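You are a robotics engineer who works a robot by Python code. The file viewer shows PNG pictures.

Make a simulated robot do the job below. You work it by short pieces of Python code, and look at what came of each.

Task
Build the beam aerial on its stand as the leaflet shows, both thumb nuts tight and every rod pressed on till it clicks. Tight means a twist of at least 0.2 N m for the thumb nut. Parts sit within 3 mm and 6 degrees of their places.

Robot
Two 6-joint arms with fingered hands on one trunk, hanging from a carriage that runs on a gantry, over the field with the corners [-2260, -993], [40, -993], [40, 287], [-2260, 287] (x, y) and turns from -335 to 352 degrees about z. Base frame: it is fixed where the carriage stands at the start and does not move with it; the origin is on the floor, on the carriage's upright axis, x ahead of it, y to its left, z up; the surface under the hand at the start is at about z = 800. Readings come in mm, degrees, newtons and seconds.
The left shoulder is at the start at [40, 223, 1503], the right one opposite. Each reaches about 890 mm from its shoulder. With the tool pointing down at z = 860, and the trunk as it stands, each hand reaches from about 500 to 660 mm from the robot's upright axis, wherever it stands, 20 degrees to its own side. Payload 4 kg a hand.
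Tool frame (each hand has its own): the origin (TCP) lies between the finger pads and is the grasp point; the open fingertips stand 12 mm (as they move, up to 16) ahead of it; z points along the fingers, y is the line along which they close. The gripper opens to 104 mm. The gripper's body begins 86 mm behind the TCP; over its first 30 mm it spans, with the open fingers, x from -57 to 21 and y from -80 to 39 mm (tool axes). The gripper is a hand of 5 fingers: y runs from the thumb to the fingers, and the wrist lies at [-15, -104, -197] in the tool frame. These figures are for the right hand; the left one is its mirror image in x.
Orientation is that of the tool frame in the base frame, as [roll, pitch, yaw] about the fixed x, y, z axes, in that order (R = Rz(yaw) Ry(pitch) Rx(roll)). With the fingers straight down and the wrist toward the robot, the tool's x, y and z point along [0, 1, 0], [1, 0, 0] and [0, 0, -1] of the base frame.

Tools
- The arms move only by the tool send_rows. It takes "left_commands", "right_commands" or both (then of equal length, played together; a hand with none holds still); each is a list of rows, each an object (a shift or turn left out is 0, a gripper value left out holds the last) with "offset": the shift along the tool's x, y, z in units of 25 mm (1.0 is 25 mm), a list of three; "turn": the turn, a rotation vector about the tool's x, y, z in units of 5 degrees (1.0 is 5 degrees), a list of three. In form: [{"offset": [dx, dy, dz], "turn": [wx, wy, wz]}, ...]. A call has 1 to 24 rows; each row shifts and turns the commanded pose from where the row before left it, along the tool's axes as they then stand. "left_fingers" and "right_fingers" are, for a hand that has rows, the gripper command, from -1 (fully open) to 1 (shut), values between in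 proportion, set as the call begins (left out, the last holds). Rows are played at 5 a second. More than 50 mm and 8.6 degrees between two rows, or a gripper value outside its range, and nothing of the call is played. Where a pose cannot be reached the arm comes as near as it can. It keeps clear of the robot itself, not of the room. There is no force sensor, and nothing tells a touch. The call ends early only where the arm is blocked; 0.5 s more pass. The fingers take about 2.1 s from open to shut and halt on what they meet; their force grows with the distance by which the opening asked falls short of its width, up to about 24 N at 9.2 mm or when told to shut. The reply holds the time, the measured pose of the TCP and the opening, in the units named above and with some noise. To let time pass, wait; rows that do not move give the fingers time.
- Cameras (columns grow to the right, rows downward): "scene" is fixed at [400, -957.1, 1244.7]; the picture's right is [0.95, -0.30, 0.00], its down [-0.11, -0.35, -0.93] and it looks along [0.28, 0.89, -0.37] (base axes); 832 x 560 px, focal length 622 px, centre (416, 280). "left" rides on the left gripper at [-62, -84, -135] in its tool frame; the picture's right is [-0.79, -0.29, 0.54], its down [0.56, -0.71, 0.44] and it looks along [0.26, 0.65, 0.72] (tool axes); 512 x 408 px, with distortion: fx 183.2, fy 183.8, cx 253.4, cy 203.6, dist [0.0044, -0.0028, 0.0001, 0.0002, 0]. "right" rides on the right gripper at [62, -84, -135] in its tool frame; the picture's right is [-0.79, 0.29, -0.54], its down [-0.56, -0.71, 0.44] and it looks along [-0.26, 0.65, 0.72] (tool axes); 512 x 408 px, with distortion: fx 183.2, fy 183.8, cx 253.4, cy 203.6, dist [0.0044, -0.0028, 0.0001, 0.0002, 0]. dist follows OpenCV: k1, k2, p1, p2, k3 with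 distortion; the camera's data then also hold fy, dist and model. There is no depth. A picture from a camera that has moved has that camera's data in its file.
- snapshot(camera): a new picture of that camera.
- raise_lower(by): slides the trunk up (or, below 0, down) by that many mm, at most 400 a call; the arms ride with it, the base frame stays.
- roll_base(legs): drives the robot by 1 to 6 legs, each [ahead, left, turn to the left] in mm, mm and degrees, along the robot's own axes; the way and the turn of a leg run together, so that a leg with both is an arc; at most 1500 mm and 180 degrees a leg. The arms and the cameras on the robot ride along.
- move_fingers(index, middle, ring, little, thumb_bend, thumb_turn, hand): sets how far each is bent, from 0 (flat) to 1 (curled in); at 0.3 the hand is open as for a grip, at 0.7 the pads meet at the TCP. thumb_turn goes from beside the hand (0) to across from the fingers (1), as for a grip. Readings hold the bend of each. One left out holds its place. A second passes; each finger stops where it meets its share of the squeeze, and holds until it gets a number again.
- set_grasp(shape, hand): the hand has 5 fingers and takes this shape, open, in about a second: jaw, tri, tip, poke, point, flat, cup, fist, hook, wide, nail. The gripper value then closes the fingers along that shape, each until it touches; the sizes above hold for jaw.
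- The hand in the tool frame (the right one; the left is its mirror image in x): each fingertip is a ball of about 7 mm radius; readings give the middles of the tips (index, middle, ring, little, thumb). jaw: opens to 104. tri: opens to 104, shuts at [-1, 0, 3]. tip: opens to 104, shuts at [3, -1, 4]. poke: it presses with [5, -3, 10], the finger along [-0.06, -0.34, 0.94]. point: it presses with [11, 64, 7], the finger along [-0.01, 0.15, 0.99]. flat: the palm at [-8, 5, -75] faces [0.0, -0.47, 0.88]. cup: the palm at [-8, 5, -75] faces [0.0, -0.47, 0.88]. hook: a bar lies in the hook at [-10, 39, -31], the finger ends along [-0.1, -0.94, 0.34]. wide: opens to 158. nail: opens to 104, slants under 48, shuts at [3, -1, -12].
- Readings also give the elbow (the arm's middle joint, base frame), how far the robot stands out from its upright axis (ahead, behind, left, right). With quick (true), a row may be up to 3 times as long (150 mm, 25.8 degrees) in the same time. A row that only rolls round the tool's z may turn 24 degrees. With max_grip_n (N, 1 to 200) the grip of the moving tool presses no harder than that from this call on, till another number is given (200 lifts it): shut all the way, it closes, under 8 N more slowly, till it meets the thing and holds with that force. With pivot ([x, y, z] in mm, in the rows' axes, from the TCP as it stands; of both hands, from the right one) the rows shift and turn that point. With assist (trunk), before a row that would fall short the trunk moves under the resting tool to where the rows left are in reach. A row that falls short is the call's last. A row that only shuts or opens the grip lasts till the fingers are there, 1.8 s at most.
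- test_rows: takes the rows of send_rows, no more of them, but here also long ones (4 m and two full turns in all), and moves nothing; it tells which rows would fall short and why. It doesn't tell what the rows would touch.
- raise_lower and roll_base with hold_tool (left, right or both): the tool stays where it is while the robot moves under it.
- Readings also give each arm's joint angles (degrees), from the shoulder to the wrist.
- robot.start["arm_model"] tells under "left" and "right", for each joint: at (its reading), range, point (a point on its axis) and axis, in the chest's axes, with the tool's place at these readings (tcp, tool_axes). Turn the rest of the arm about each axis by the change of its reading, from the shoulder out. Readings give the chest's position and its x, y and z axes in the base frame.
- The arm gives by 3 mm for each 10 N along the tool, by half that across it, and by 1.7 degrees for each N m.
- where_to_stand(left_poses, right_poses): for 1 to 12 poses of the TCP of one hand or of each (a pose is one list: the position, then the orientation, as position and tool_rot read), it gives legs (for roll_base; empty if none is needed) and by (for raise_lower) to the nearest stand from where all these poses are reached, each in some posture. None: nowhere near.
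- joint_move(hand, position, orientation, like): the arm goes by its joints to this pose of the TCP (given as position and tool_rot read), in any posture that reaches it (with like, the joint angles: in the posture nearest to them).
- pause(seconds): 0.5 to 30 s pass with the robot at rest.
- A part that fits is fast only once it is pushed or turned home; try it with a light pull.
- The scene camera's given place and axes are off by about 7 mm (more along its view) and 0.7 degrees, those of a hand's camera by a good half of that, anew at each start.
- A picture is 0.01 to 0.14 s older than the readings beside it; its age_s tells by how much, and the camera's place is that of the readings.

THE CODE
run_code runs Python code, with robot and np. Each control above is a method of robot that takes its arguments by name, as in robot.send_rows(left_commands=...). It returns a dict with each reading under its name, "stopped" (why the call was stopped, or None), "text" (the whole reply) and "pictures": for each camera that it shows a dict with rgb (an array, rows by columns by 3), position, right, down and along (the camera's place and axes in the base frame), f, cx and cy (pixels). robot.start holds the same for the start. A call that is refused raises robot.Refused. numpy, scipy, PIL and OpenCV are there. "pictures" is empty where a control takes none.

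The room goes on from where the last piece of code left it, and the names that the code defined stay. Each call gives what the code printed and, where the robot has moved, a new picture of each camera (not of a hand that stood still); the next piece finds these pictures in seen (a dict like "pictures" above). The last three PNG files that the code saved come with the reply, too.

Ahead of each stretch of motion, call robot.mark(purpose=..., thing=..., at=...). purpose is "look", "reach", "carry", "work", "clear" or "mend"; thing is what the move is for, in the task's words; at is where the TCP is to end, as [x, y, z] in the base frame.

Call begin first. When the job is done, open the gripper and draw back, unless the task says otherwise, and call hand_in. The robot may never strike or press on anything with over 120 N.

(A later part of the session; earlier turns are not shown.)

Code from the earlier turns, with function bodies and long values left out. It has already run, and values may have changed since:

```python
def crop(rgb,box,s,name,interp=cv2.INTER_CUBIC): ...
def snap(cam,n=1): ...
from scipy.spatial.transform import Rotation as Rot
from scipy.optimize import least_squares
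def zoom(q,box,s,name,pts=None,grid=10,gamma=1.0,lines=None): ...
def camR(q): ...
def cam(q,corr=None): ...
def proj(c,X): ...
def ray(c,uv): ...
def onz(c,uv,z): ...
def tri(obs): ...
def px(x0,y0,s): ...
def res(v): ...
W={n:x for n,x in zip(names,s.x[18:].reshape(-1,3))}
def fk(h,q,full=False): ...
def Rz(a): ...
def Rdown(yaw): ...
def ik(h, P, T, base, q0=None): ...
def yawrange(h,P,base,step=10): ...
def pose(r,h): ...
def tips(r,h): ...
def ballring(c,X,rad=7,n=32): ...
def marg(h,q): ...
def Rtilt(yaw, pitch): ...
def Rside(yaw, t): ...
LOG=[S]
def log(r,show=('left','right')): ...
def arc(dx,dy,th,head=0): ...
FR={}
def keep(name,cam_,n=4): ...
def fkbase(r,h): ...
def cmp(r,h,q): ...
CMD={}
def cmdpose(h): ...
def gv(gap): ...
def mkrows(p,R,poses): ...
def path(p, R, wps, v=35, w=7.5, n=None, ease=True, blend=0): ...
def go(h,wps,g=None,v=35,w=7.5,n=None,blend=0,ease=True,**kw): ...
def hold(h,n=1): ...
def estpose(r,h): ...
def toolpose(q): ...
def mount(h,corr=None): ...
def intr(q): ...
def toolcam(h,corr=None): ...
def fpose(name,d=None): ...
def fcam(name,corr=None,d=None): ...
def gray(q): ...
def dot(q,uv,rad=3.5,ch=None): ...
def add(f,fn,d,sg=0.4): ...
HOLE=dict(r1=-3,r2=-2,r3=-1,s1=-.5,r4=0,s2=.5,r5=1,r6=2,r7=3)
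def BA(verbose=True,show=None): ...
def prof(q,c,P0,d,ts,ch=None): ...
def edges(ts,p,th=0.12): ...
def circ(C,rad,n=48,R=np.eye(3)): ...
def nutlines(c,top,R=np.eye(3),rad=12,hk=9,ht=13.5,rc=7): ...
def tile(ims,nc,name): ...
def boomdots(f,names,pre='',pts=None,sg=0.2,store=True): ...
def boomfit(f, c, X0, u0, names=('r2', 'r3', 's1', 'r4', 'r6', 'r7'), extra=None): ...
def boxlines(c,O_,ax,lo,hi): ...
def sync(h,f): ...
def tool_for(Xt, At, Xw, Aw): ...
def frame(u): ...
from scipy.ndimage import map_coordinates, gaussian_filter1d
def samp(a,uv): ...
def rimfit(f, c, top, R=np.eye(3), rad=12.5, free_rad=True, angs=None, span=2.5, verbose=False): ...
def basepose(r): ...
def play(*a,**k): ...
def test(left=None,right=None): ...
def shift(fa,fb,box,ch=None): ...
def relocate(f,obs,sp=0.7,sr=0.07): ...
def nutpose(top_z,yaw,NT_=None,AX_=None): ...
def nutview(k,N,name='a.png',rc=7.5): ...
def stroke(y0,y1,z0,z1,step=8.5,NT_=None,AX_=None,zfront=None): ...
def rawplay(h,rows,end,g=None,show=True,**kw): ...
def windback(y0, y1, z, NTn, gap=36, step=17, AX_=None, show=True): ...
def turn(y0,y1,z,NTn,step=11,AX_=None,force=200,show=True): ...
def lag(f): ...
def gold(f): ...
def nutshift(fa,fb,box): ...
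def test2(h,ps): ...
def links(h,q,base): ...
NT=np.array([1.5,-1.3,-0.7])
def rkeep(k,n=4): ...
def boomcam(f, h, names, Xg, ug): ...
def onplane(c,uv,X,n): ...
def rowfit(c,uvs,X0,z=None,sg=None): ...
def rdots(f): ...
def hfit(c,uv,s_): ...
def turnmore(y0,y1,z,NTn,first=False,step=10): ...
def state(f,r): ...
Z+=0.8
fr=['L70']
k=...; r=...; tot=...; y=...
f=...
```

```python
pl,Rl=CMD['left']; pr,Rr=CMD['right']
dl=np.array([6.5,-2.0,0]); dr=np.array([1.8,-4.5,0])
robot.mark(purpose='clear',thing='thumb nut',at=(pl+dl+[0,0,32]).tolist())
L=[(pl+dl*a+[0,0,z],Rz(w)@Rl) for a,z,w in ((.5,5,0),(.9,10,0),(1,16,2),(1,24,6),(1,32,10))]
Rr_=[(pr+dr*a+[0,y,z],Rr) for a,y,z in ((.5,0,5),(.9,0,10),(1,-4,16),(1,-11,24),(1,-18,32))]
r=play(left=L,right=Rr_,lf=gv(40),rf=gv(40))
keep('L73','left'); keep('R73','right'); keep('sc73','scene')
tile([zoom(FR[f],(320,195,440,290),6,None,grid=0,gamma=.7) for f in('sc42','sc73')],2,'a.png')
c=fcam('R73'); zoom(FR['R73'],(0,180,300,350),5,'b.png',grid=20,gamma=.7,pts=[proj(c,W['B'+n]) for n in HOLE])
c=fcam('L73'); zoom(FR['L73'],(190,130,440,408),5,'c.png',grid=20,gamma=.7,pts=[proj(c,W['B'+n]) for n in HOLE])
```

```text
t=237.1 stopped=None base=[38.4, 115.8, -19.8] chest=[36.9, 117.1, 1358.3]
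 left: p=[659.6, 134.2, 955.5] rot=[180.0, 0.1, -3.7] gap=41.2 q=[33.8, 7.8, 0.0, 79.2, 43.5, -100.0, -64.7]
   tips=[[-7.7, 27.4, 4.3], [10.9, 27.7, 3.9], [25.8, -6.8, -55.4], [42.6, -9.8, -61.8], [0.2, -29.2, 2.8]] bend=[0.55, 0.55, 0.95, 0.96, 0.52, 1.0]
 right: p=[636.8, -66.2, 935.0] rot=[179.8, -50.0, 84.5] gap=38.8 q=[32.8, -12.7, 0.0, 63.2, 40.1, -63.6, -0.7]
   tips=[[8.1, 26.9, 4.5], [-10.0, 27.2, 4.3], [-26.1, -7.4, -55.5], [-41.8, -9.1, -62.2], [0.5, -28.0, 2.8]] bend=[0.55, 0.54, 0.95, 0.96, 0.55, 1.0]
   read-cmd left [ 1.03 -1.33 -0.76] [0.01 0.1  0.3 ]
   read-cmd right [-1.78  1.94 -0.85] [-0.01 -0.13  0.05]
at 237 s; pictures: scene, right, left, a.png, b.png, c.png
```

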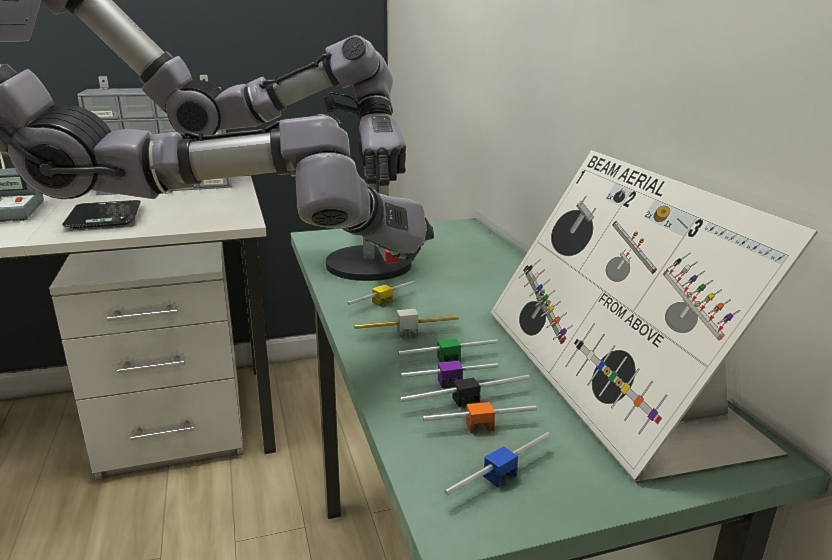

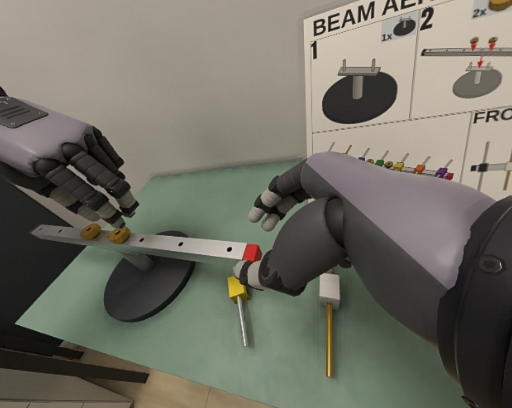

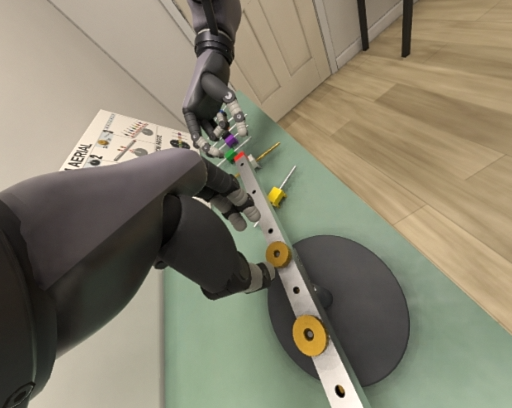

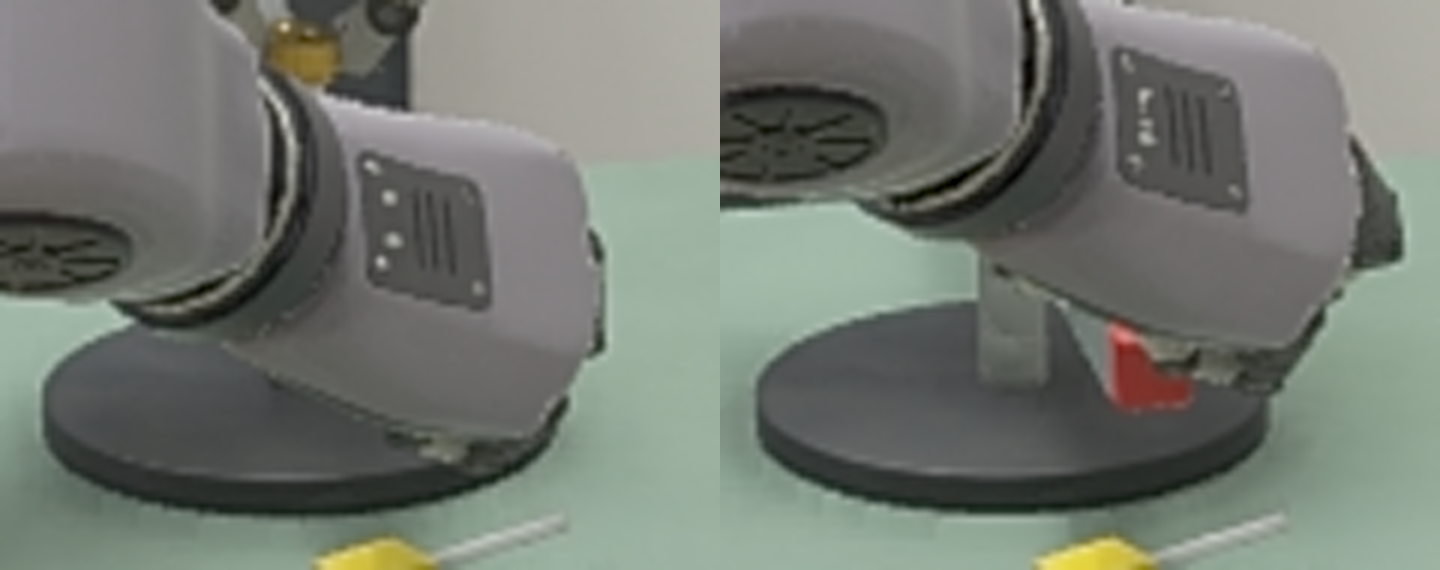

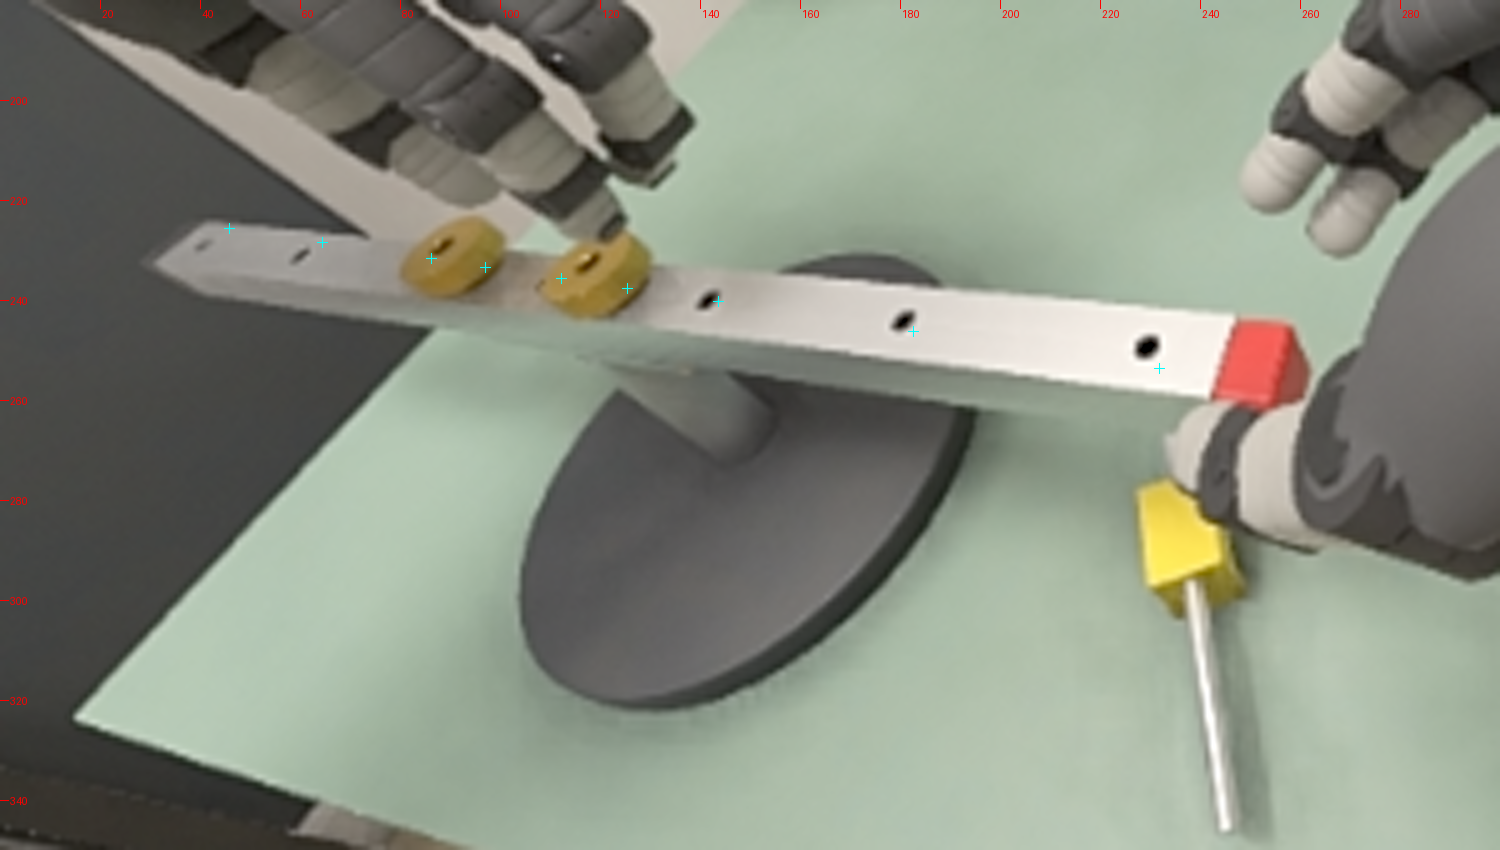

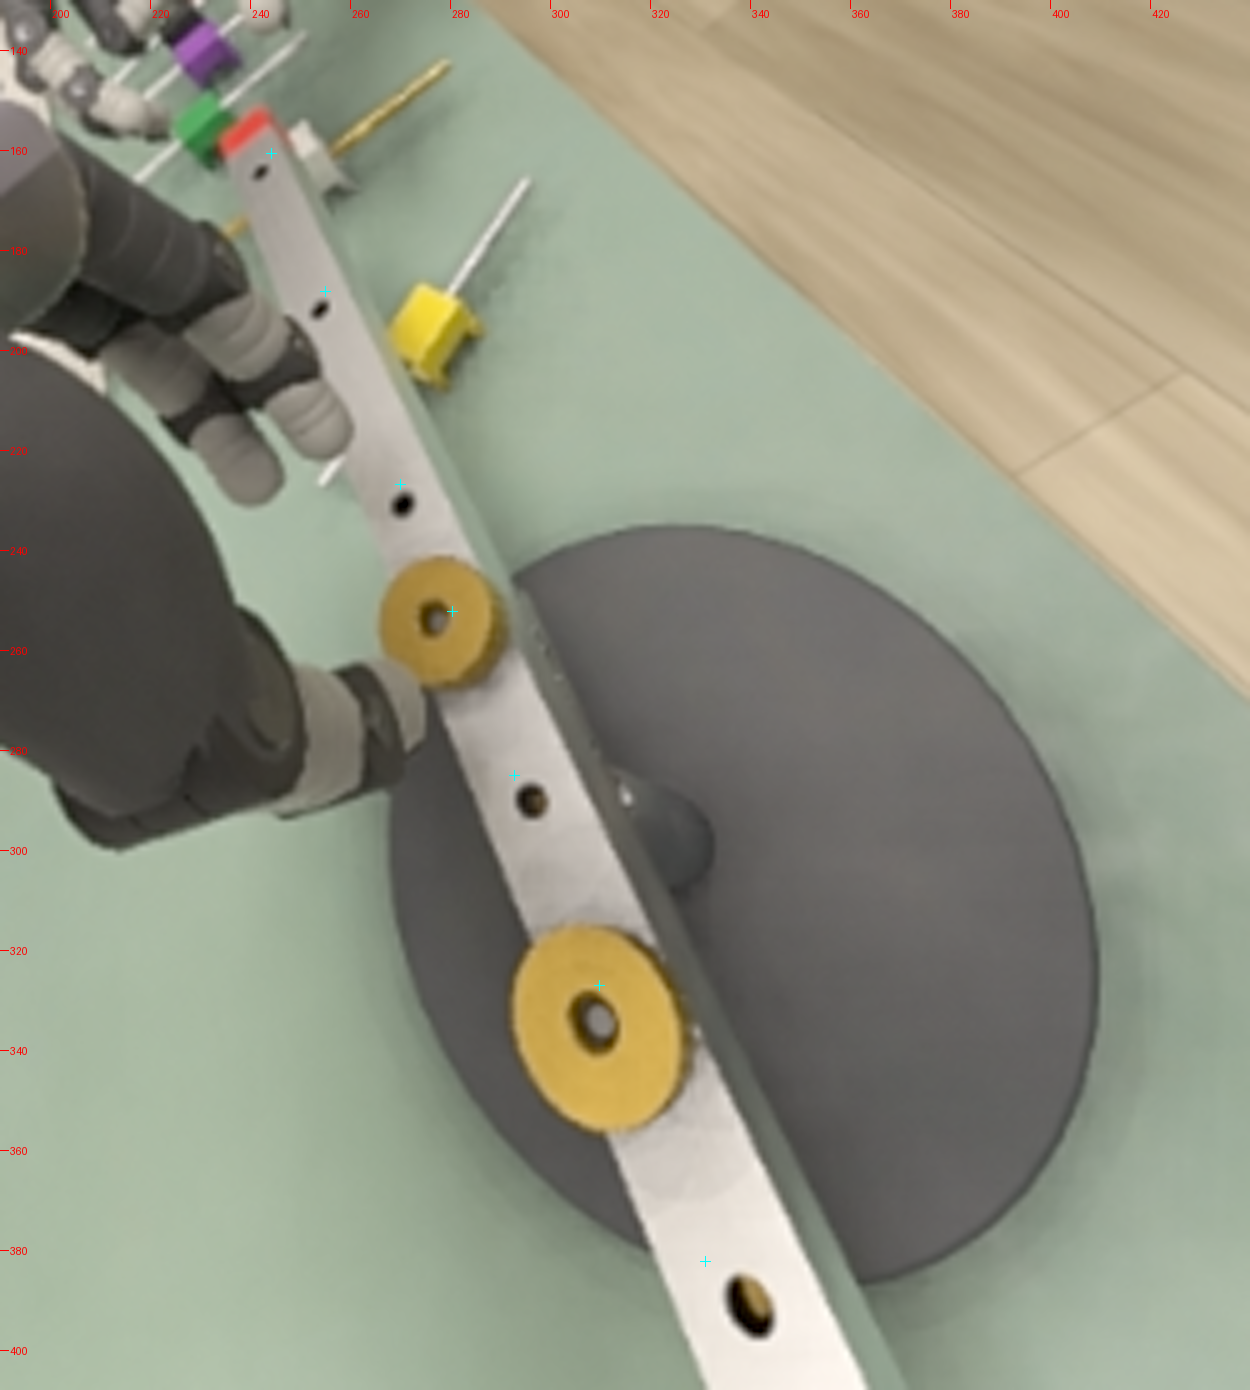

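```python
def rowobs(f,fn,d): return {n:dot(FR[f],fn(*p[:2]),p[2]) for n,p in d.items()}
uvL=rowobs('L73',px(190,130,5),dict(r1=(261,172,3),r2=(320,308,3.5),r3=(403,504,4.2),r4=(532,801,5.2)))
uvR=rowobs('R73',px(0,180,5),dict(r1=(1147,346,4.5),r2=(903,321,4),r3=(709,300,3.6),r6=(300,256,2.6),r7=(204,245,2.4)))
ZB=W['Br4'][2]
for f,uv in (('L73',uvL),('R73',uvR)):
    X,u_,e=rowfit(fcam(f),uv,np.array([655,174,ZB])); print(f,X,u_*57.3,np.abs(e).max())
    if f=='L73': XL,uL=X,u_
    else: XR,uR=X,u_
CB=(XL+XR)/2; CB[2]=ZB; UB=uL+uR; UB[2]=0; UB/=np.linalg.norm(UB); YB=-np.degrees(np.arctan2(UB[0],UB[1])); print(CB,YB)
cl=fcam('L73')
for s_ in (-34,34):
    g=XL+uL*s_+[0,0,14]; t,rad,P=rimfit('L73',cl,g,free_rad=True); print(s_,t-g,rad)
CL={}
for n in ('yel','whi','gre','pur','bla','ora','blu'):
    a,b=W[n+'0'],W[n+'1']; CL[n]=dict(c=(a+b)/2,ang=np.degrees(np.arctan2(*(b-a)[[1,0]])),L=np.linalg.norm(b-a)); print(n,CL[n])
def cliplines(c,C,ang,top,A=14,B=10,hb=14,hl=12,R=None):
    R=Rz(ang) if R is None else R; O_=np.array([C[0],C[1],top]) if len(C)==2 else C; ax=[R[:,0],R[:,1],R[:,2]]
    return boxlines(c,O_,ax,(-A,-B,-hb),(A,B,0))+boxlines(c,O_,ax,(-A,-B,-hb-hl),(-10.3,B,-hb))+boxlines(c,O_,ax,(10.3,-B,-hb-hl),(A,B,-hb))
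ims=[]
for f,n,w in (('R3','pur',26),('R16','whi',32),('L6','yel',34),('sc0','blu',28),('sc0','ora',22),('sc0','whi',20)):
    c=fcam(f); uv=proj(c,CL[n]['c']-[0,0,5]).astype(int); uv[0]=np.clip(uv[0],w,FR[f]['rgb'].shape[1]-w)
    ims.append(zoom(FR[f],(uv[0]-w,uv[1]-w,uv[0]+w,uv[1]+w),520//(2*w),None,grid=0,gamma=.6,lines=cliplines(c,CL[n]['c'][:2],CL[n]['ang'],826.3 if n!='whi' else 834.3,hb=14 if n!='whi' else 22)))
tile(ims,3,'a.png')
print([onz(fcam('sc0'),p,750) for p in ((264,236),(0,252),(250,176))])
```

```text
L73 [656.7  175.59 910.57] [ 3.78 57.18 -0.01] 0.9187444882494826
R73 [656.04 175.5  909.63] [ 3.86 57.17 -0.01] 1.0423117443093115
[656.37 175.55 910.32] -3.82124364979853
-34 [-0.91  0.31  0.  ] 12.258502426604961
34 [ 0.28 -0.11  0.  ] 12.552258991144168
yel {'c': array([637.88,  -8.16, 820.37]), 'ang': np.float64(24.47115202618381), 'L': np.float64(141.09080819733987)}
whi {'c': array([ 645.51, -131.88,  819.72]), 'ang': np.float64(-4.358294076043608), 'L': np.float64(162.19378308489513)}
gre {'c': array([ 679.56, -224.57,  820.37]), 'ang': np.float64(-1.5720660172579004), 'L': np.float64(145.6970190431672)}
pur {'c': array([ 659.47, -285.22,  820.37]), 'ang': np.float64(-4.417171450906129), 'L': np.float64(131.2214089028684)}
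bla {'c': array([ 664.38, -331.57,  820.37]), 'ang': np.float64(1.8249135350303674), 'L': np.float64(173.6094674231674)}
ora {'c': array([ 659.69, -387.69,  820.36]), 'ang': np.float64(-6.874148252118406), 'L': np.float64(136.1255598274964)}
blu {'c': array([ 646.17, -474.86,  820.35]), 'ang': np.float64(21.567359249915736), 'L': np.float64(151.71905421464524)}
[array([480.06, 574.57, 750.  ]), array([-109.1,  613.7,  750. ]), array([ 486.41, 1271.49,  750.  ])]
at 237 s; pictures: a.png
```

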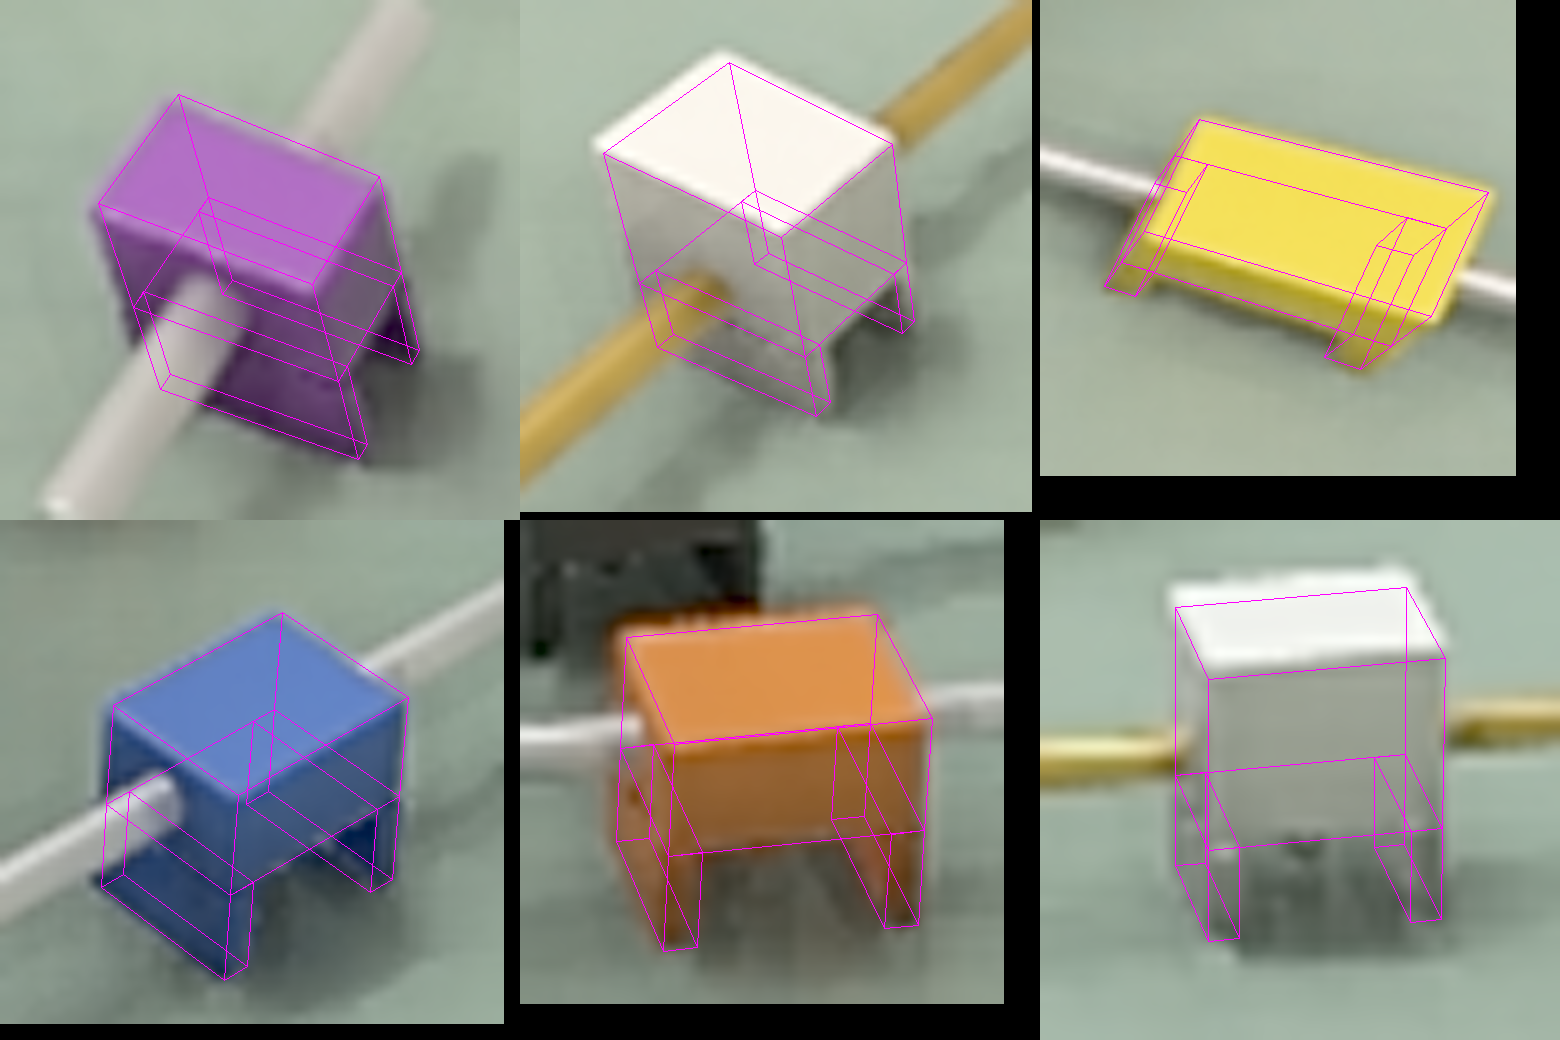

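```python
def ok(h,P,R,base,q0=None,m=3):
    q,e=ik(h,P,R,base,q0)
    good=e<0.5 and q[3]>22 and abs(q[5])<115-m and abs(q[6])<165 and q[1]>-(5.3+0.35*q[0])+1.5
    return good,q
def okyaw(h,P,yaw,base):
    q=None
    for y in np.linspace(0,yaw,5): q,e=ik(h,P,Rdown(y),base,q)
    return ok(h,P,Rdown(yaw),base,q)
SPOT=dict(pur=-204,ora=-136,yel=-68,gre=0,blu=68,whi=136,bla=204)
def spot(n): return CB+UB*SPOT[n]
names7=['blu','ora','bla','pur','gre','whi']
for hd in (15,30,45,60):
  for z in (1400,1340):
    out=[]
    ys=np.arange(-450,288,25)
    for n in names7:
        a=[y for y in ys if all(okyaw('right',[*CL[n]['c'][:2],zz],90+CL[n]['ang'],(38,y,hd,z))[0] for zz in (823,890))]
        b=[y for y in ys if all(okyaw('right',[*spot(n)[:2],zz],90+YB,(38,y,hd,z))[0] for zz in (921,962))]
        out.append(f"{n}: {(min(a),max(a)) if a else None}->{(min(b),max(b)) if b else None}".replace('np.int64',''))
    print(hd,z,' | '.join(out))
```

```text
15 1400 blu: None->((100), (275)) | ora: ((-400), (-150))->((-150), (275)) | bla: None->((250), (275)) | pur: ((-275), (-75))->((-225), (275)) | gre: None->((0), (275)) | whi: ((-175), (125))->((175), (275))
15 1340 blu: ((-450), (-225))->((50), (275)) | ora: ((-450), (-50))->((-150), (275)) | bla: ((-400), (-50))->((200), (275)) | pur: ((-400), (50))->((-175), (275)) | gre: ((-275), (25))->((-25), (275)) | whi: ((-275), (225))->((125), (275))
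30 1400 blu: ((-450), (-225))->((-25), (275)) | ora: ((-450), (-50))->((-250), (275)) | bla: ((-450), (-50))->((125), (275)) | pur: ((-450), (25))->((-325), (275)) | gre: ((-350), (50))->((-100), (275)) | whi: ((-325), (200))->((50), (275))
30 1340 blu: ((-450), (-125))->((-75), (275)) | ora: ((-450), (0))->((-275), (275)) | bla: ((-450), (25))->((75), (275)) | pur: ((-450), (100))->((-350), (250)) | gre: ((-425), (100))->((-150), (275)) | whi: ((-400), (275))->((0), (275))
45 1400 blu: ((-450), (-275))->((-125), (275)) | ora: ((-450), (-175))->((-350), (150)) | bla: ((-450), (-100))->((25), (275)) | pur: ((-450), (-75))->((-400), (75)) | gre: ((-450), (50))->((-200), (275)) | whi: ((-425), (75))->((-50), (275))
45 1340 blu: ((-450), (-350))->((-150), (250)) | ora: ((-450), (-250))->((-350), (50)) | bla: ((-450), (-150))->((0), (275)) | pur: ((-450), (-125))->((-425), (-25)) | gre: ((-450), (50))->((-225), (175)) | whi: ((-450), (0))->((-75), (275))
60 1400 blu: ((-450), (-450))->((-200), (175)) | ora: ((-450), (-350))->((-425), (-50)) | bla: ((-450), (-300))->((-50), (275)) | pur: ((-450), (-250))->((-450), (-100)) | gre: ((-450), (-225))->((-250), (100)) | whi: ((-450), (-100))->((-125), (250))
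60 1340 blu: None->((-225), (100)) | ora: ((-450), (-450))->((-425), (-100)) | bla: ((-450), (-375))->((-75), (225)) | pur: ((-450), (-350))->((-450), (-175)) | gre: ((-450), (-275))->((-300), (25)) | whi: ((-450), (-200))->((-150), (175))
at 237 s; pictures: none, as the robot has not moved
```

```python
ay=CL['yel']['ang']; dY=np.array([np.cos(np.radians(ay)),np.sin(np.radians(ay)),0]); NB=np.array([UB[1],-UB[0],0])
gy=CL['yel']['c']-52*dY+[0,0,3.7]; print(gy)
posesY=[(gy,90+ay),(gy+[-10,-5,130],90+ay),(gy+[-90,-20,30],90+ay-8),(gy+[-90,20,130],95),(spot('yel')-52*NB+[0,0,12],90+YB),(spot('yel')-52*NB+[0,0,45],90+YB),(spot('yel')+[0,0,22],90+YB),(spot('yel')+[0,0,50],90+YB)]
for hd in (0,-10,-20,-30):
  for z in (1420,1390,1358):
    print(hd,z,[(lambda a:(min(a),max(a)) if a else None)([int(y) for y in np.arange(-400,150,25) if okyaw('left',p,yw,(38,y,hd,z))[0]]) for p,yw in posesY])
for hd in (33,36,40):
  for z in (1360,1340):
    out=[]
    ys=np.arange(-300,200,15)
    for n in names7:
        a=[int(y) for y in ys if all(okyaw('right',[*CL[n]['c'][:2],zz],90+CL[n]['ang'],(38,y,hd,z))[0] for zz in (823,890))]
        b=[int(y) for y in ys if all(okyaw('right',[*spot(n)[:2],zz],90+YB,(38,y,hd,z))[0] for zz in (921,962))]
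        out.append(f"{n}: {(min(a),max(a)) if a else None}->{(min(b),max(b)) if b else None}")
    print(hd,z,' | '.join(out))
```

```text
[590.55 -29.7  824.07]
0 1420 [None, (-400, -250), (-400, -350), (-400, -350), (-400, -150), (-400, -150), (-375, -75), (-400, -75)]
0 1390 [None, (-400, -275), (-400, -350), (-400, -350), (-400, -150), (-400, -150), (-400, -75), (-400, -100)]
0 1358 [(-400, -250), (-400, -400), (-400, -375), (-400, -350), (-400, -150), (-400, -150), (-400, -100), (-400, -100)]
-10 1420 [(-400, -275), (-400, -375), (-400, -300), (-400, -275), (-400, -75), (-400, -75), (-400, 50), (-400, 0)]
-10 1390 [(-400, -175), None, (-400, -300), (-300, -275), (-400, -75), (-400, -75), (-400, 0), (-400, 0)]
-10 1358 [(-400, -125), None, (-400, -300), None, (-400, -75), (-400, -75), (-400, 0), (-400, 0)]
-20 1420 [(-400, -125), None, (-400, -225), None, (-400, 0), (-400, 0), (-400, 125), (-400, 125)]
-20 1390 [(-400, -75), None, (-400, -225), None, (-400, 0), (-400, 0), (-400, 125), (-400, 125)]
-20 1358 [(-400, -50), None, None, None, (-350, 0), (-400, -300), (-400, 125), (-400, 125)]
-30 1420 [(-400, -50), (100, 100), (-400, -150), (-400, -400), (-250, 125), (-400, 125), (-400, 125), (-375, 125)]
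-30 1390 [(-400, 0), None, (-400, -375), None, (-400, 125), (-325, -250), (-375, 125), (-300, 125)]
-30 1358 [(-400, 25), None, None, None, (-325, -300), (-275, -250), (-300, 125), (-375, -250)]
33 1360 blu: (-300, -135)->(-75, 195) | ora: (-300, 0)->(-300, 195) | bla: (-300, 30)->(75, 195) | pur: (-300, 90)->(-300, 165) | gre: (-300, 90)->(-150, 195) | whi: (-300, 195)->(0, 195)
33 1340 blu: (-300, -150)->(-90, 195) | ora: (-300, 15)->(-300, 195) | bla: (-300, 45)->(60, 195) | pur: (-300, 105)->(-300, 195) | gre: (-300, 135)->(-165, 195) | whi: (-300, 195)->(-15, 195)
36 1360 blu: (-300, -195)->(-90, 195) | ora: (-300, -45)->(-300, 195) | bla: (-300, -15)->(45, 195) | pur: (-300, 45)->(-300, 165) | gre: (-300, 120)->(-165, 195) | whi: (-300, 195)->(-30, 195)
36 1340 blu: (-300, -150)->(-105, 195) | ora: (-300, -105)->(-300, 195) | bla: (-300, 15)->(45, 195) | pur: (-300, 75)->(-300, 135) | gre: (-300, 135)->(-180, 195) | whi: (-300, 120)->(-30, 195)
40 1360 blu: (-270, -165)->(-120, 195) | ora: (-300, -150)->(-300, 165) | bla: (-300, 15)->(30, 195) | pur: (-300, -45)->(-300, 90) | gre: (-300, 105)->(-195, 195) | whi: (-300, 195)->(-45, 195)
40 1340 blu: (-300, -240)->(-135, 195) | ora: (-300, -30)->(-300, 135) | bla: (-300, -15)->(15, 195) | pur: (-300, 60)->(-300, 60) | gre: (-300, 15)->(-195, 195) | whi: (-300, 120)->(-60, 195)
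at 237 s; pictures: none, as the robot has not moved
```

```python
posesY=[(gy,-90+ay),(gy+[-40,-18,130],-90+ay),(gy+[-85,-20,30],-90+ay),(gy+[-85,20,130],-70),(spot('yel')-52*NB+[0,0,12],-90+YB),(spot('yel')-52*NB+[0,0,45],-90+YB),(spot('yel')+[0,0,22],-90+YB),(spot('yel')+[0,0,50],-90+YB)]
for hd in (10,20,30,40,50,60):
  for z in (1450,1400,1358):
    print(hd,z,[(lambda a:(min(a),max(a)) if a else None)([int(y) for y in np.arange(-113,288,25) if okyaw('right',p,yw,(38,y,hd,z))[0]]) for p,yw in posesY])
```

```text
10 1450 [(137, 287), (212, 287), (237, 287), (287, 287), (262, 287), (287, 287), (237, 287), (212, 287)]
10 1400 [(162, 287), (212, 287), (237, 287), (262, 287), (287, 287), (287, 287), (187, 287), (162, 287)]
10 1358 [(187, 287), (212, 287), (237, 287), (262, 287), (287, 287), (287, 287), (187, 287), (187, 287)]
20 1450 [(62, 287), (137, 287), (187, 287), (212, 287), (162, 287), (187, 287), (137, 287), (112, 287)]
20 1400 [(112, 287), (137, 287), (187, 287), (212, 287), (187, 287), (187, 212), (87, 287), (87, 287)]
20 1358 [(112, 287), (137, 287), (187, 287), (212, 262), None, None, (62, 287), (62, 112)]
30 1450 [(-88, 287), (87, 262), (137, 287), (162, 287), (12, 287), (-13, 187), (62, 287), (37, 287)]
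30 1400 [(12, 287), (62, 287), (137, 287), (162, 287), (-13, 62), (-38, -38), (37, 187), (12, 62)]
30 1358 [(37, 287), (62, 262), (137, 287), None, (-38, -38), None, (12, 12), (-13, -13)]
40 1450 [(-113, 287), (-13, 187), (62, 287), (87, 287), (-38, 87), (-63, -13), (12, 287), (-13, 62)]
40 1400 [(-113, 287), (-13, 212), (62, 287), (237, 262), (-63, -63), None, (-38, -13), (-38, -38)]
40 1358 [(-113, 287), (187, 187), (62, 287), None, None, None, (-63, -63), None]
50 1450 [(-113, 287), (-113, 187), (-13, 287), (162, 237), (-88, -38), (-113, -113), (-63, 287), (-63, -63)]
50 1400 [(-113, 287), (137, 137), (-13, 287), (187, 187), None, None, (-88, -88), (-113, -113)]
50 1358 [(-113, 287), None, (-13, 212), None, None, None, None, None]
60 1450 [(-113, 287), (62, 112), (-113, 287), (137, 162), (-113, 237), None, (-113, 262), (-113, -113)]
60 1400 [(-113, 287), (62, 62), (-113, 187), None, None, None, None, None]
60 1358 [(-113, 187), None, (62, 137), None, None, None, None, None]
at 237 s; pictures: none, as the robot has not moved
```

```python
print([np.round(onz(fcam('sc0'),p,750)) for p in ((97,194),(231,188),(140,215),(38,205))])
robot.mark(purpose='reach',thing='yellow rod',at=gy.tolist())
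r=log(robot.raise_lower(by=90),())
bp,hd=basepose(r); leg=arc(38-bp[0],250-bp[1],20-hd,hd); print(leg)
r=log(robot.roll_base(legs=[leg],hold_tool='right'))
keep('R74','right'); keep('sc74','scene')
bp,hd=basepose(r); base=(bp[0],bp[1],hd,bp[2]); print(base)
sync('right','R74')
RY=Rdown(-90+ay)
pre=gy-45*dY+[0,0,38]
ps=path(*CMD['right'],[([560,-62,965],Rside(-45,12)),(pre+[0,0,50],RY),(pre,RY)],v=26,w=7.5,blend=1)
print(len(ps),test(right=ps))
```

```text
[array([  19., 1133.,  750.]), array([ 417., 1109.,  750.]), array([167., 853., 750.]), array([-123., 1038.,  750.])]
t=238.7 stopped=None base=[38.3, 115.9, -19.8] chest=[37.1, 116.4, 1449.4]
[1.1376279889506824, 136.3248784544436, 39.815695708985245]
t=245.0 stopped=None base=[27.7, 247.6, 20.8] chest=[29.0, 251.0, 1449.6]
 left: p=[488.5, 666.8, 1045.1] rot=[179.8, 0.1, 36.7] gap=41.2 q=[33.8, 7.8, 0.0, 79.0, 43.5, -100.0, -64.8]
   tips=[[-7.7, 27.4, 4.3], [10.9, 27.7, 3.9], [25.8, -6.8, -55.4], [42.6, -9.8, -61.8], [0.2, -29.2, 2.8]] bend=[0.55, 0.55, 0.95, 0.96, 0.53, 1.0]
 right: p=[631.0, -58.2, 1025.7] rot=[179.9, -50.2, 85.2] gap=38.8 q=[-18.9, 65.0, 0.0, 89.4, 119.4, -21.8, 0.3]
   tips=[[8.1, 26.9, 4.5], [-10.0, 27.2, 4.3], [-26.1, -7.4, -55.5], [-41.8, -9.1, -62.2], [0.5, -28.0, 2.8]] bend=[0.55, 0.54, 0.95, 0.96, 0.55, 1.0]
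(np.float64(29.0), np.float64(251.0), np.float64(20.645902996321983), np.float64(1449.6))
14 every row is in reach
at 245 s; pictures: scene, right, left
```

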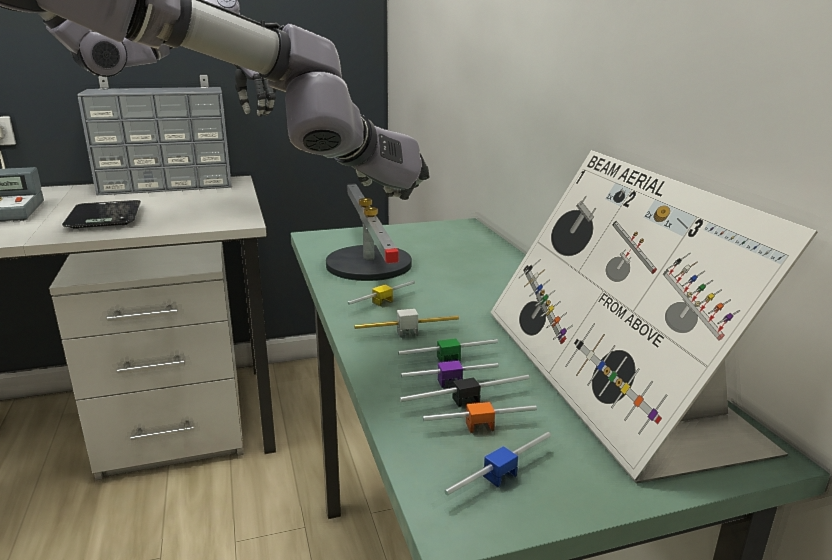

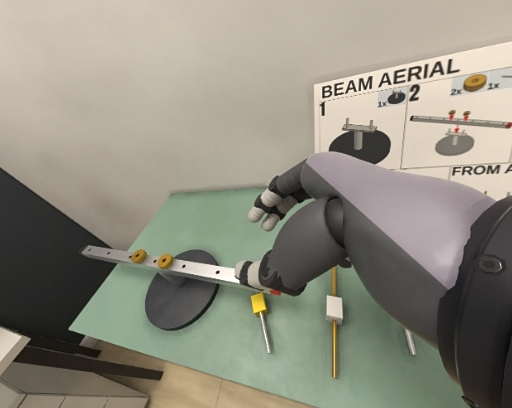

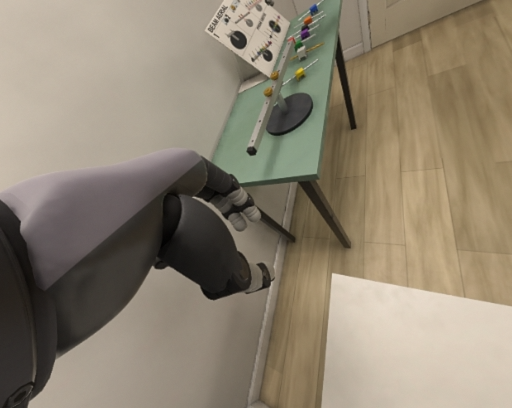

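```python
q=LOG[-1]['right_joint angles']
for p,R in ps[::2]+ps[-1:]:
    q,e=ik('right',p,R,base,q); print(np.round(p),np.round(q))
r=play(right=ps,rf=gv(24))
keep('R75','right'); keep('sc75','scene')
c=fcam('R75'); y_=CL['yel']
zoom(FR['R75'],(40,110,330,350),5,'a.png',grid=20,gamma=.8,lines=cliplines(c,y_['c'][:2],y_['ang'],826.3,B=10.5)+[proj(c,np.array([W['yel0'],W['yel1']]))],pts=[proj(c,CB+UB*68*HOLE[n]) for n in HOLE])
```

```text
[ 626.  -59. 1021.] [-23.  65.   0.  95. 101. -16.  19.]
[ 607.  -60. 1005.] [-29.  57.   0. 102.  32. -22.  79.]
[588. -61. 989.] [-27.  48.   0. 108.  13. -42.  90.]
[569. -62. 972.] [-21.  35.   0. 109.  -0. -63.  87.]
[557. -58. 948.] [-13.  23.   0. 104. -13. -76.  85.]
[551. -50. 913.] [ -4.  14.   0.  92. -23. -85.  88.]
[550. -48. 870.] [ -2.  12.   0.  82. -25. -79.  92.]
[550. -48. 862.] [ -2.  12.   0.  81. -26. -77.  92.]
t=248.2 stopped=None base=[27.7, 247.6, 20.8] chest=[29.0, 251.0, 1449.6]
 right: p=[548.4, -48.0, 862.5] rot=[180.0, 0.0, 24.6] gap=25.7 q=[-2.2, 11.7, 0.0, 80.8, -25.9, -77.6, 92.2]
   tips=[[6.9, 18.5, 4.2], [-9.8, 19.1, 4.1], [-26.1, -7.4, -55.5], [-41.8, -9.1, -62.2], [0.4, -20.4, 3.4]] bend=[0.61, 0.61, 0.95, 0.96, 0.6, 1.0]
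   read-cmd right [-1.19  0.35  0.43] [-0.   -0.    0.13]
at 248 s; pictures: scene, right, a.png
```

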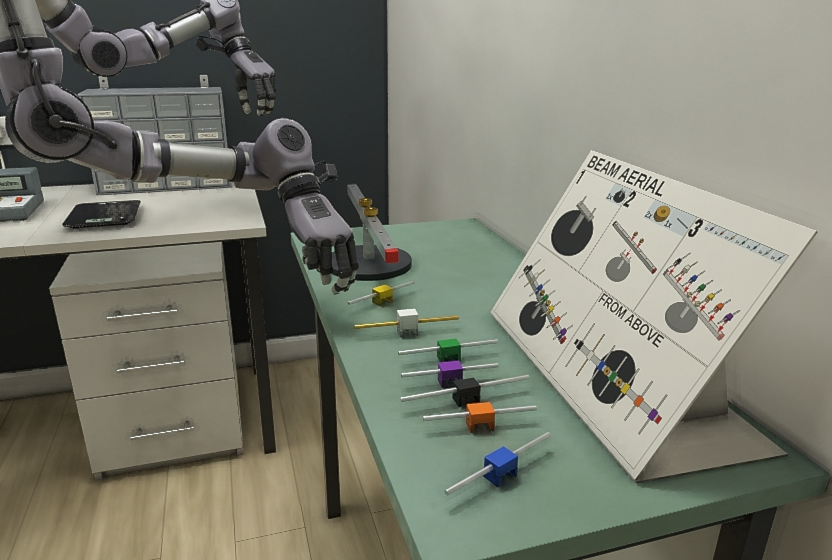

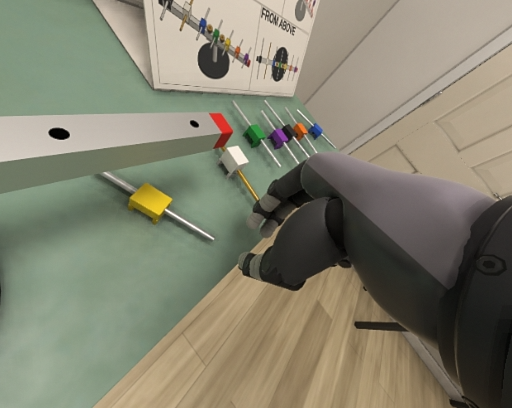

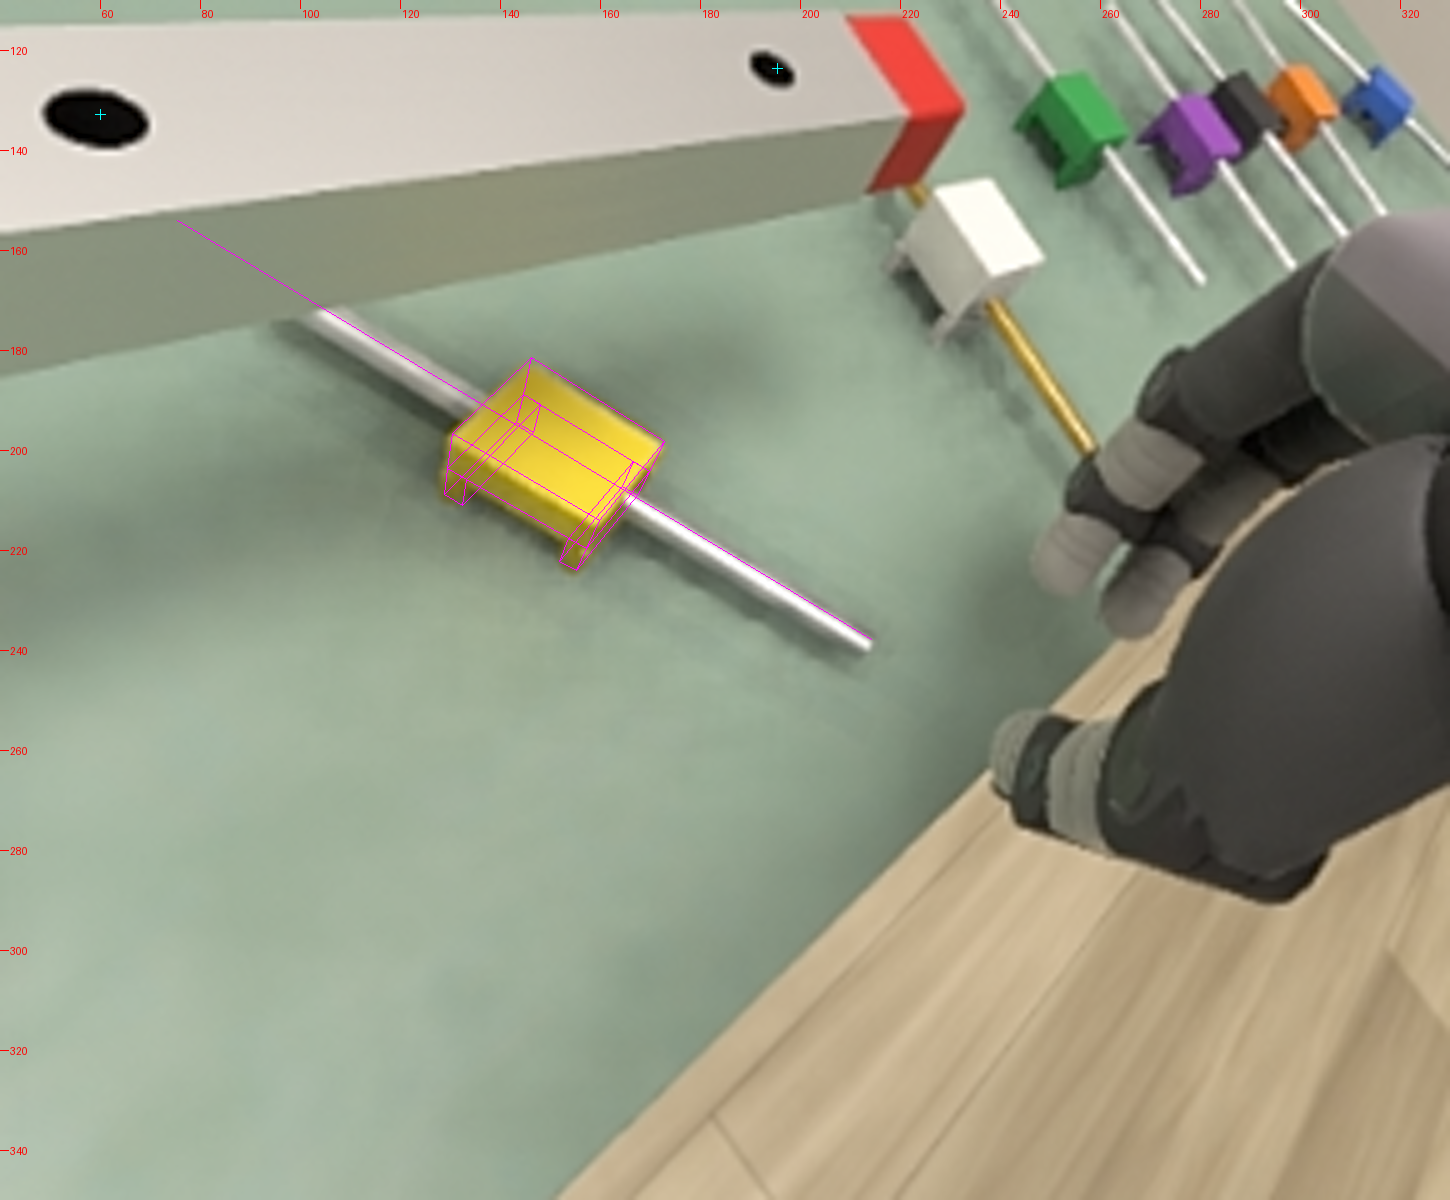

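```python
DIM=dict(A=14.,B=10.5,hb=14.,hl=12.,I=10.4,rz=6.,rr=2.5)
def dims(n):
    d=dict(DIM); d['L']=CL[n]['L']/2
    if n=='whi': d['hb']+=10; d['rz']+=10
    return d
def boxes(d): return [((-d['A'],-d['B'],-d['hb']),(d['A'],d['B'],0)),((-d['A'],-d['B'],-d['hb']-d['hl']),(-d['I'],d['B'],-d['hb'])),((d['I'],-d['B'],-d['hb']-d['hl']),(d['A'],d['B'],-d['hb']))]
def hidden(P,eye,d,rod=True):
    D=eye-P; hid=np.zeros(len(P),bool); bs=boxes(d)
    if rod: bs=bs+[((-d['L'],-3.6,-d['rz']-3.6),(d['L'],3.6,-d['rz']+3.6))]
    for lo,hi in bs:
        lo=np.array(lo)+.12; hi=np.array(hi)-.12
        with np.errstate(all='ignore'): t1=(lo-P)/D; t2=(hi-P)/D
        tn=np.minimum(t1,t2).max(1); tf=np.maximum(t1,t2).min(1); hid|=(tn<tf)&(tf>1e-4)&(tn<1)
    return hid
def clipedges(d,eye,step=2.0):
    A,B,hb,hl,I=d['A'],d['B'],d['hb'],d['hl'],d['I']; H=hb+hl; E=[]
    for s in (-1,1):
        E+=[((-A,s*B,0),(A,s*B,0)),((s*A,-B,0),(s*A,B,0)),((s*A,-B,-H),(s*A,B,-H)),((-I,s*B,-hb),(I,s*B,-hb))]
        for t in (-1,1): E+=[((s*A,t*B,0),(s*A,t*B,-H))]
    P=[];T=[];K=[]
    for i,(a,b) in enumerate(E):
        a=np.array(a,float);b=np.array(b,float); n=9
        for t in np.linspace(.12,.88,n): P.append(a+(b-a)*t); T.append((b-a)/np.linalg.norm(b-a)); K.append(0)
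    P=np.array(P); v=~hidden(P,eye,d)
    e=eye-np.array([0,0,-d['rz']]); nn=np.cross([1,0,0],e); nn/=np.linalg.norm(nn); Q=[]
    for x in np.linspace(A+5,d['L']-3,10):
        for s in (-1,1):
            for t in (-1,1): Q.append(np.array([s*x,0,-d['rz']])+t*d['rr']*nn)
    Q=np.array(Q); vq=~hidden(Q,eye,d,False)
    return np.r_[P,Q],np.r_[np.array(T),np.tile([1.,0,0],(len(Q),1))],np.r_[v,vq],np.r_[np.zeros(len(P)),np.ones(len(Q))]
def clipfit(views,n,O0,R0,prior=(3,3,3,5,5,5),free=(),spans=(3,2,1.3,1.3),d=None):
    # views: list of (frame,cam,maskfn); returns origin (top centre), axes
    d=dict(dims(n) if d is None else d); v=np.zeros(6+len(free)); d0=dict(d)
    def mk(v):
        dd=dict(d0)
        for i,k_ in enumerate(free): dd[k_]=d0[k_]+v[6+i]
        return O0+R0@v[:3],R0@Rot.from_rotvec(np.radians(v[3:6])).as_matrix(),dd
    for span in spans:
        O_,R,dd=mk(v); M=[]
        for f,c,mask in views:
            eye=R.T@(c['p']-O_); P,T,vis,K=clipedges(dd,eye); uv=proj(c,O_+P@R.T); t=proj(c,O_+(P+T*.1)@R.T)-uv; t/=np.linalg.norm(t,axis=1)[:,None]; nr=np.c_[-t[:,1],t[:,0]]
            a=FR[f]['f32']; vis=vis&(uv[:,0]>4)&(uv[:,1]>4)&(uv[:,0]<a.shape[1]-4)&(uv[:,1]<a.shape[0]-4)
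            if mask is not None: vis&=~mask(uv,O_+P@R.T)
            idx=np.where(vis)[0]; ts=np.arange(-span-.5,span+.51,.1); q=uv[idx,None,:]+ts[None,:,None]*nr[idx,None,:]
            pr=np.stack([np.sqrt(np.clip(map_coordinates(a[...,k_],[q[...,1]-.5,q[...,0]-.5],order=1,mode='nearest'),0,None)) for k_ in range(3)],-1)
            g=np.linalg.norm(np.gradient(gaussian_filter1d(pr,4,axis=1),axis=1),axis=2)*np.exp(-.5*(ts/(1.3*span))**2)
            kk=g[:,5:-5].argmax(1)+5; st=g[np.arange(len(idx)),kk]; good=(kk>5)&(kk<len(ts)-6)&(st>0.03)
            M.append((c,eye,idx[good],uv[idx[good]]+ts[kk[good],None]*nr[idx[good]],nr[idx[good]],np.clip(st[good]/0.12,0.3,1)))
        def res(v):
            O_,R,dd=mk(v); r=[]
            for c,eye,idx,m,nr,w in M:
                P=clipedges_fast(dd,eye)[idx]; r.append(w*((proj(c,O_+P@R.T)-m)*nr).sum(1)/0.35)
            return np.concatenate(r+[v[:6]/np.array(prior,float)*2,v[6:]/1.5])
        s=least_squares(res,v,loss='cauchy',f_scale=1.5); v=s.x
    O_,R,dd=mk(v); return O_,R,dict(v=v,d=dd,pts=[m[3] for m in M],rms=np.sqrt(np.mean(np.minimum(s.fun**2,9)))*.35,n=sum(len(m[2]) for m in M))
_ce={}
def clipedges_fast(d,eye):
    key=(tuple(sorted(d.items())),tuple(np.round(eye,3)))
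    if key not in _ce:
        if len(_ce)>200: _ce.clear()
        _ce[key]=clipedges(d,eye)[0]
    return _ce[key]
def clipdraw(f,c,n,O_,R,info=None,w=40,s=8,k=0,gamma=.7):
    d=dims(n) if info is None else info['d']; uv=proj(c,O_-8*R[:,2]).astype(int); sh=FR[f]['rgb'].shape; uv=np.array([np.clip(uv[0],w,sh[1]-w),np.clip(uv[1],w,sh[0]-w)])
    L=[proj(c,np.array([O_+R@[s_*d['L'],0,-d['rz']] for s_ in(-1,1)]))]
    for lo,hi in boxes(d): L+=boxlines(c,O_,list(R.T),lo,hi)
    return zoom(FR[f],(uv[0]-w,uv[1]-w,uv[0]+w,uv[1]+w),s,None,grid=0,gamma=gamma,lines=L,pts=None)
def ontable(n): return np.r_[CL[n]['c'][:2],836.3 if n=='whi' else 826.3],Rz(CL[n]['ang'])
O_,R_=ontable('yel'); c=fcam('R75')
bm=lambda uv,X:uv[:,1]<175
Oy,Ry,info=clipfit([('R75',c,bm)],'yel',O_,R_,prior=(3,3,.3,.2,.2,3),free=('A','B','rr')); print(info['v'],info['d'],info['rms'],info['n'])
ims=[clipdraw('R75',c,'yel',Oy,Ry,info)]
for f,n in (('R3','pur'),('R16','whi'),('L6','yel')):
    o,r_,i2=clipfit([(f,fcam(f),None)],n,*ontable(n),prior=(3,3,.3,.2,.2,3),free=('A','B','hb','hl','rr')); print(f,n,i2['v'],i2['rms'],i2['n']); ims.append(clipdraw(f,fcam(f),n,o,r_,i2))
tile(ims,2,'a.png')
```

```text
[-0.3   1.03 -0.02 -0.03 -0.03 -0.2   0.23  0.2  -1.43] {'A': np.float64(14.23117817520473), 'B': np.float64(10.696018243761577), 'hb': 14.0, 'hl': 12.0, 'I': 10.4, 'rz': 6.0, 'rr': np.float64(1.073631465303499), 'L': np.float64(70.54540409866993)} 0.28703808988067736 105
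R3 pur [-2.13 -0.28 -0.01 -0.02 -0.   -0.09  0.14 -0.02 -0.09 -0.64  0.36] 0.22742386214825863 112
R16 whi [-0.97 -0.5   0.01 -0.08 -0.02  0.18  0.39  0.27 -0.97  0.2   0.25] 0.17636904068019563 104
L6 yel [-0.2   0.32 -0.   -0.02  0.02 -0.51  0.34  0.21 -0.96 -0.22 -1.13] 0.32454763699401973 95
at 248 s; pictures: a.png
```

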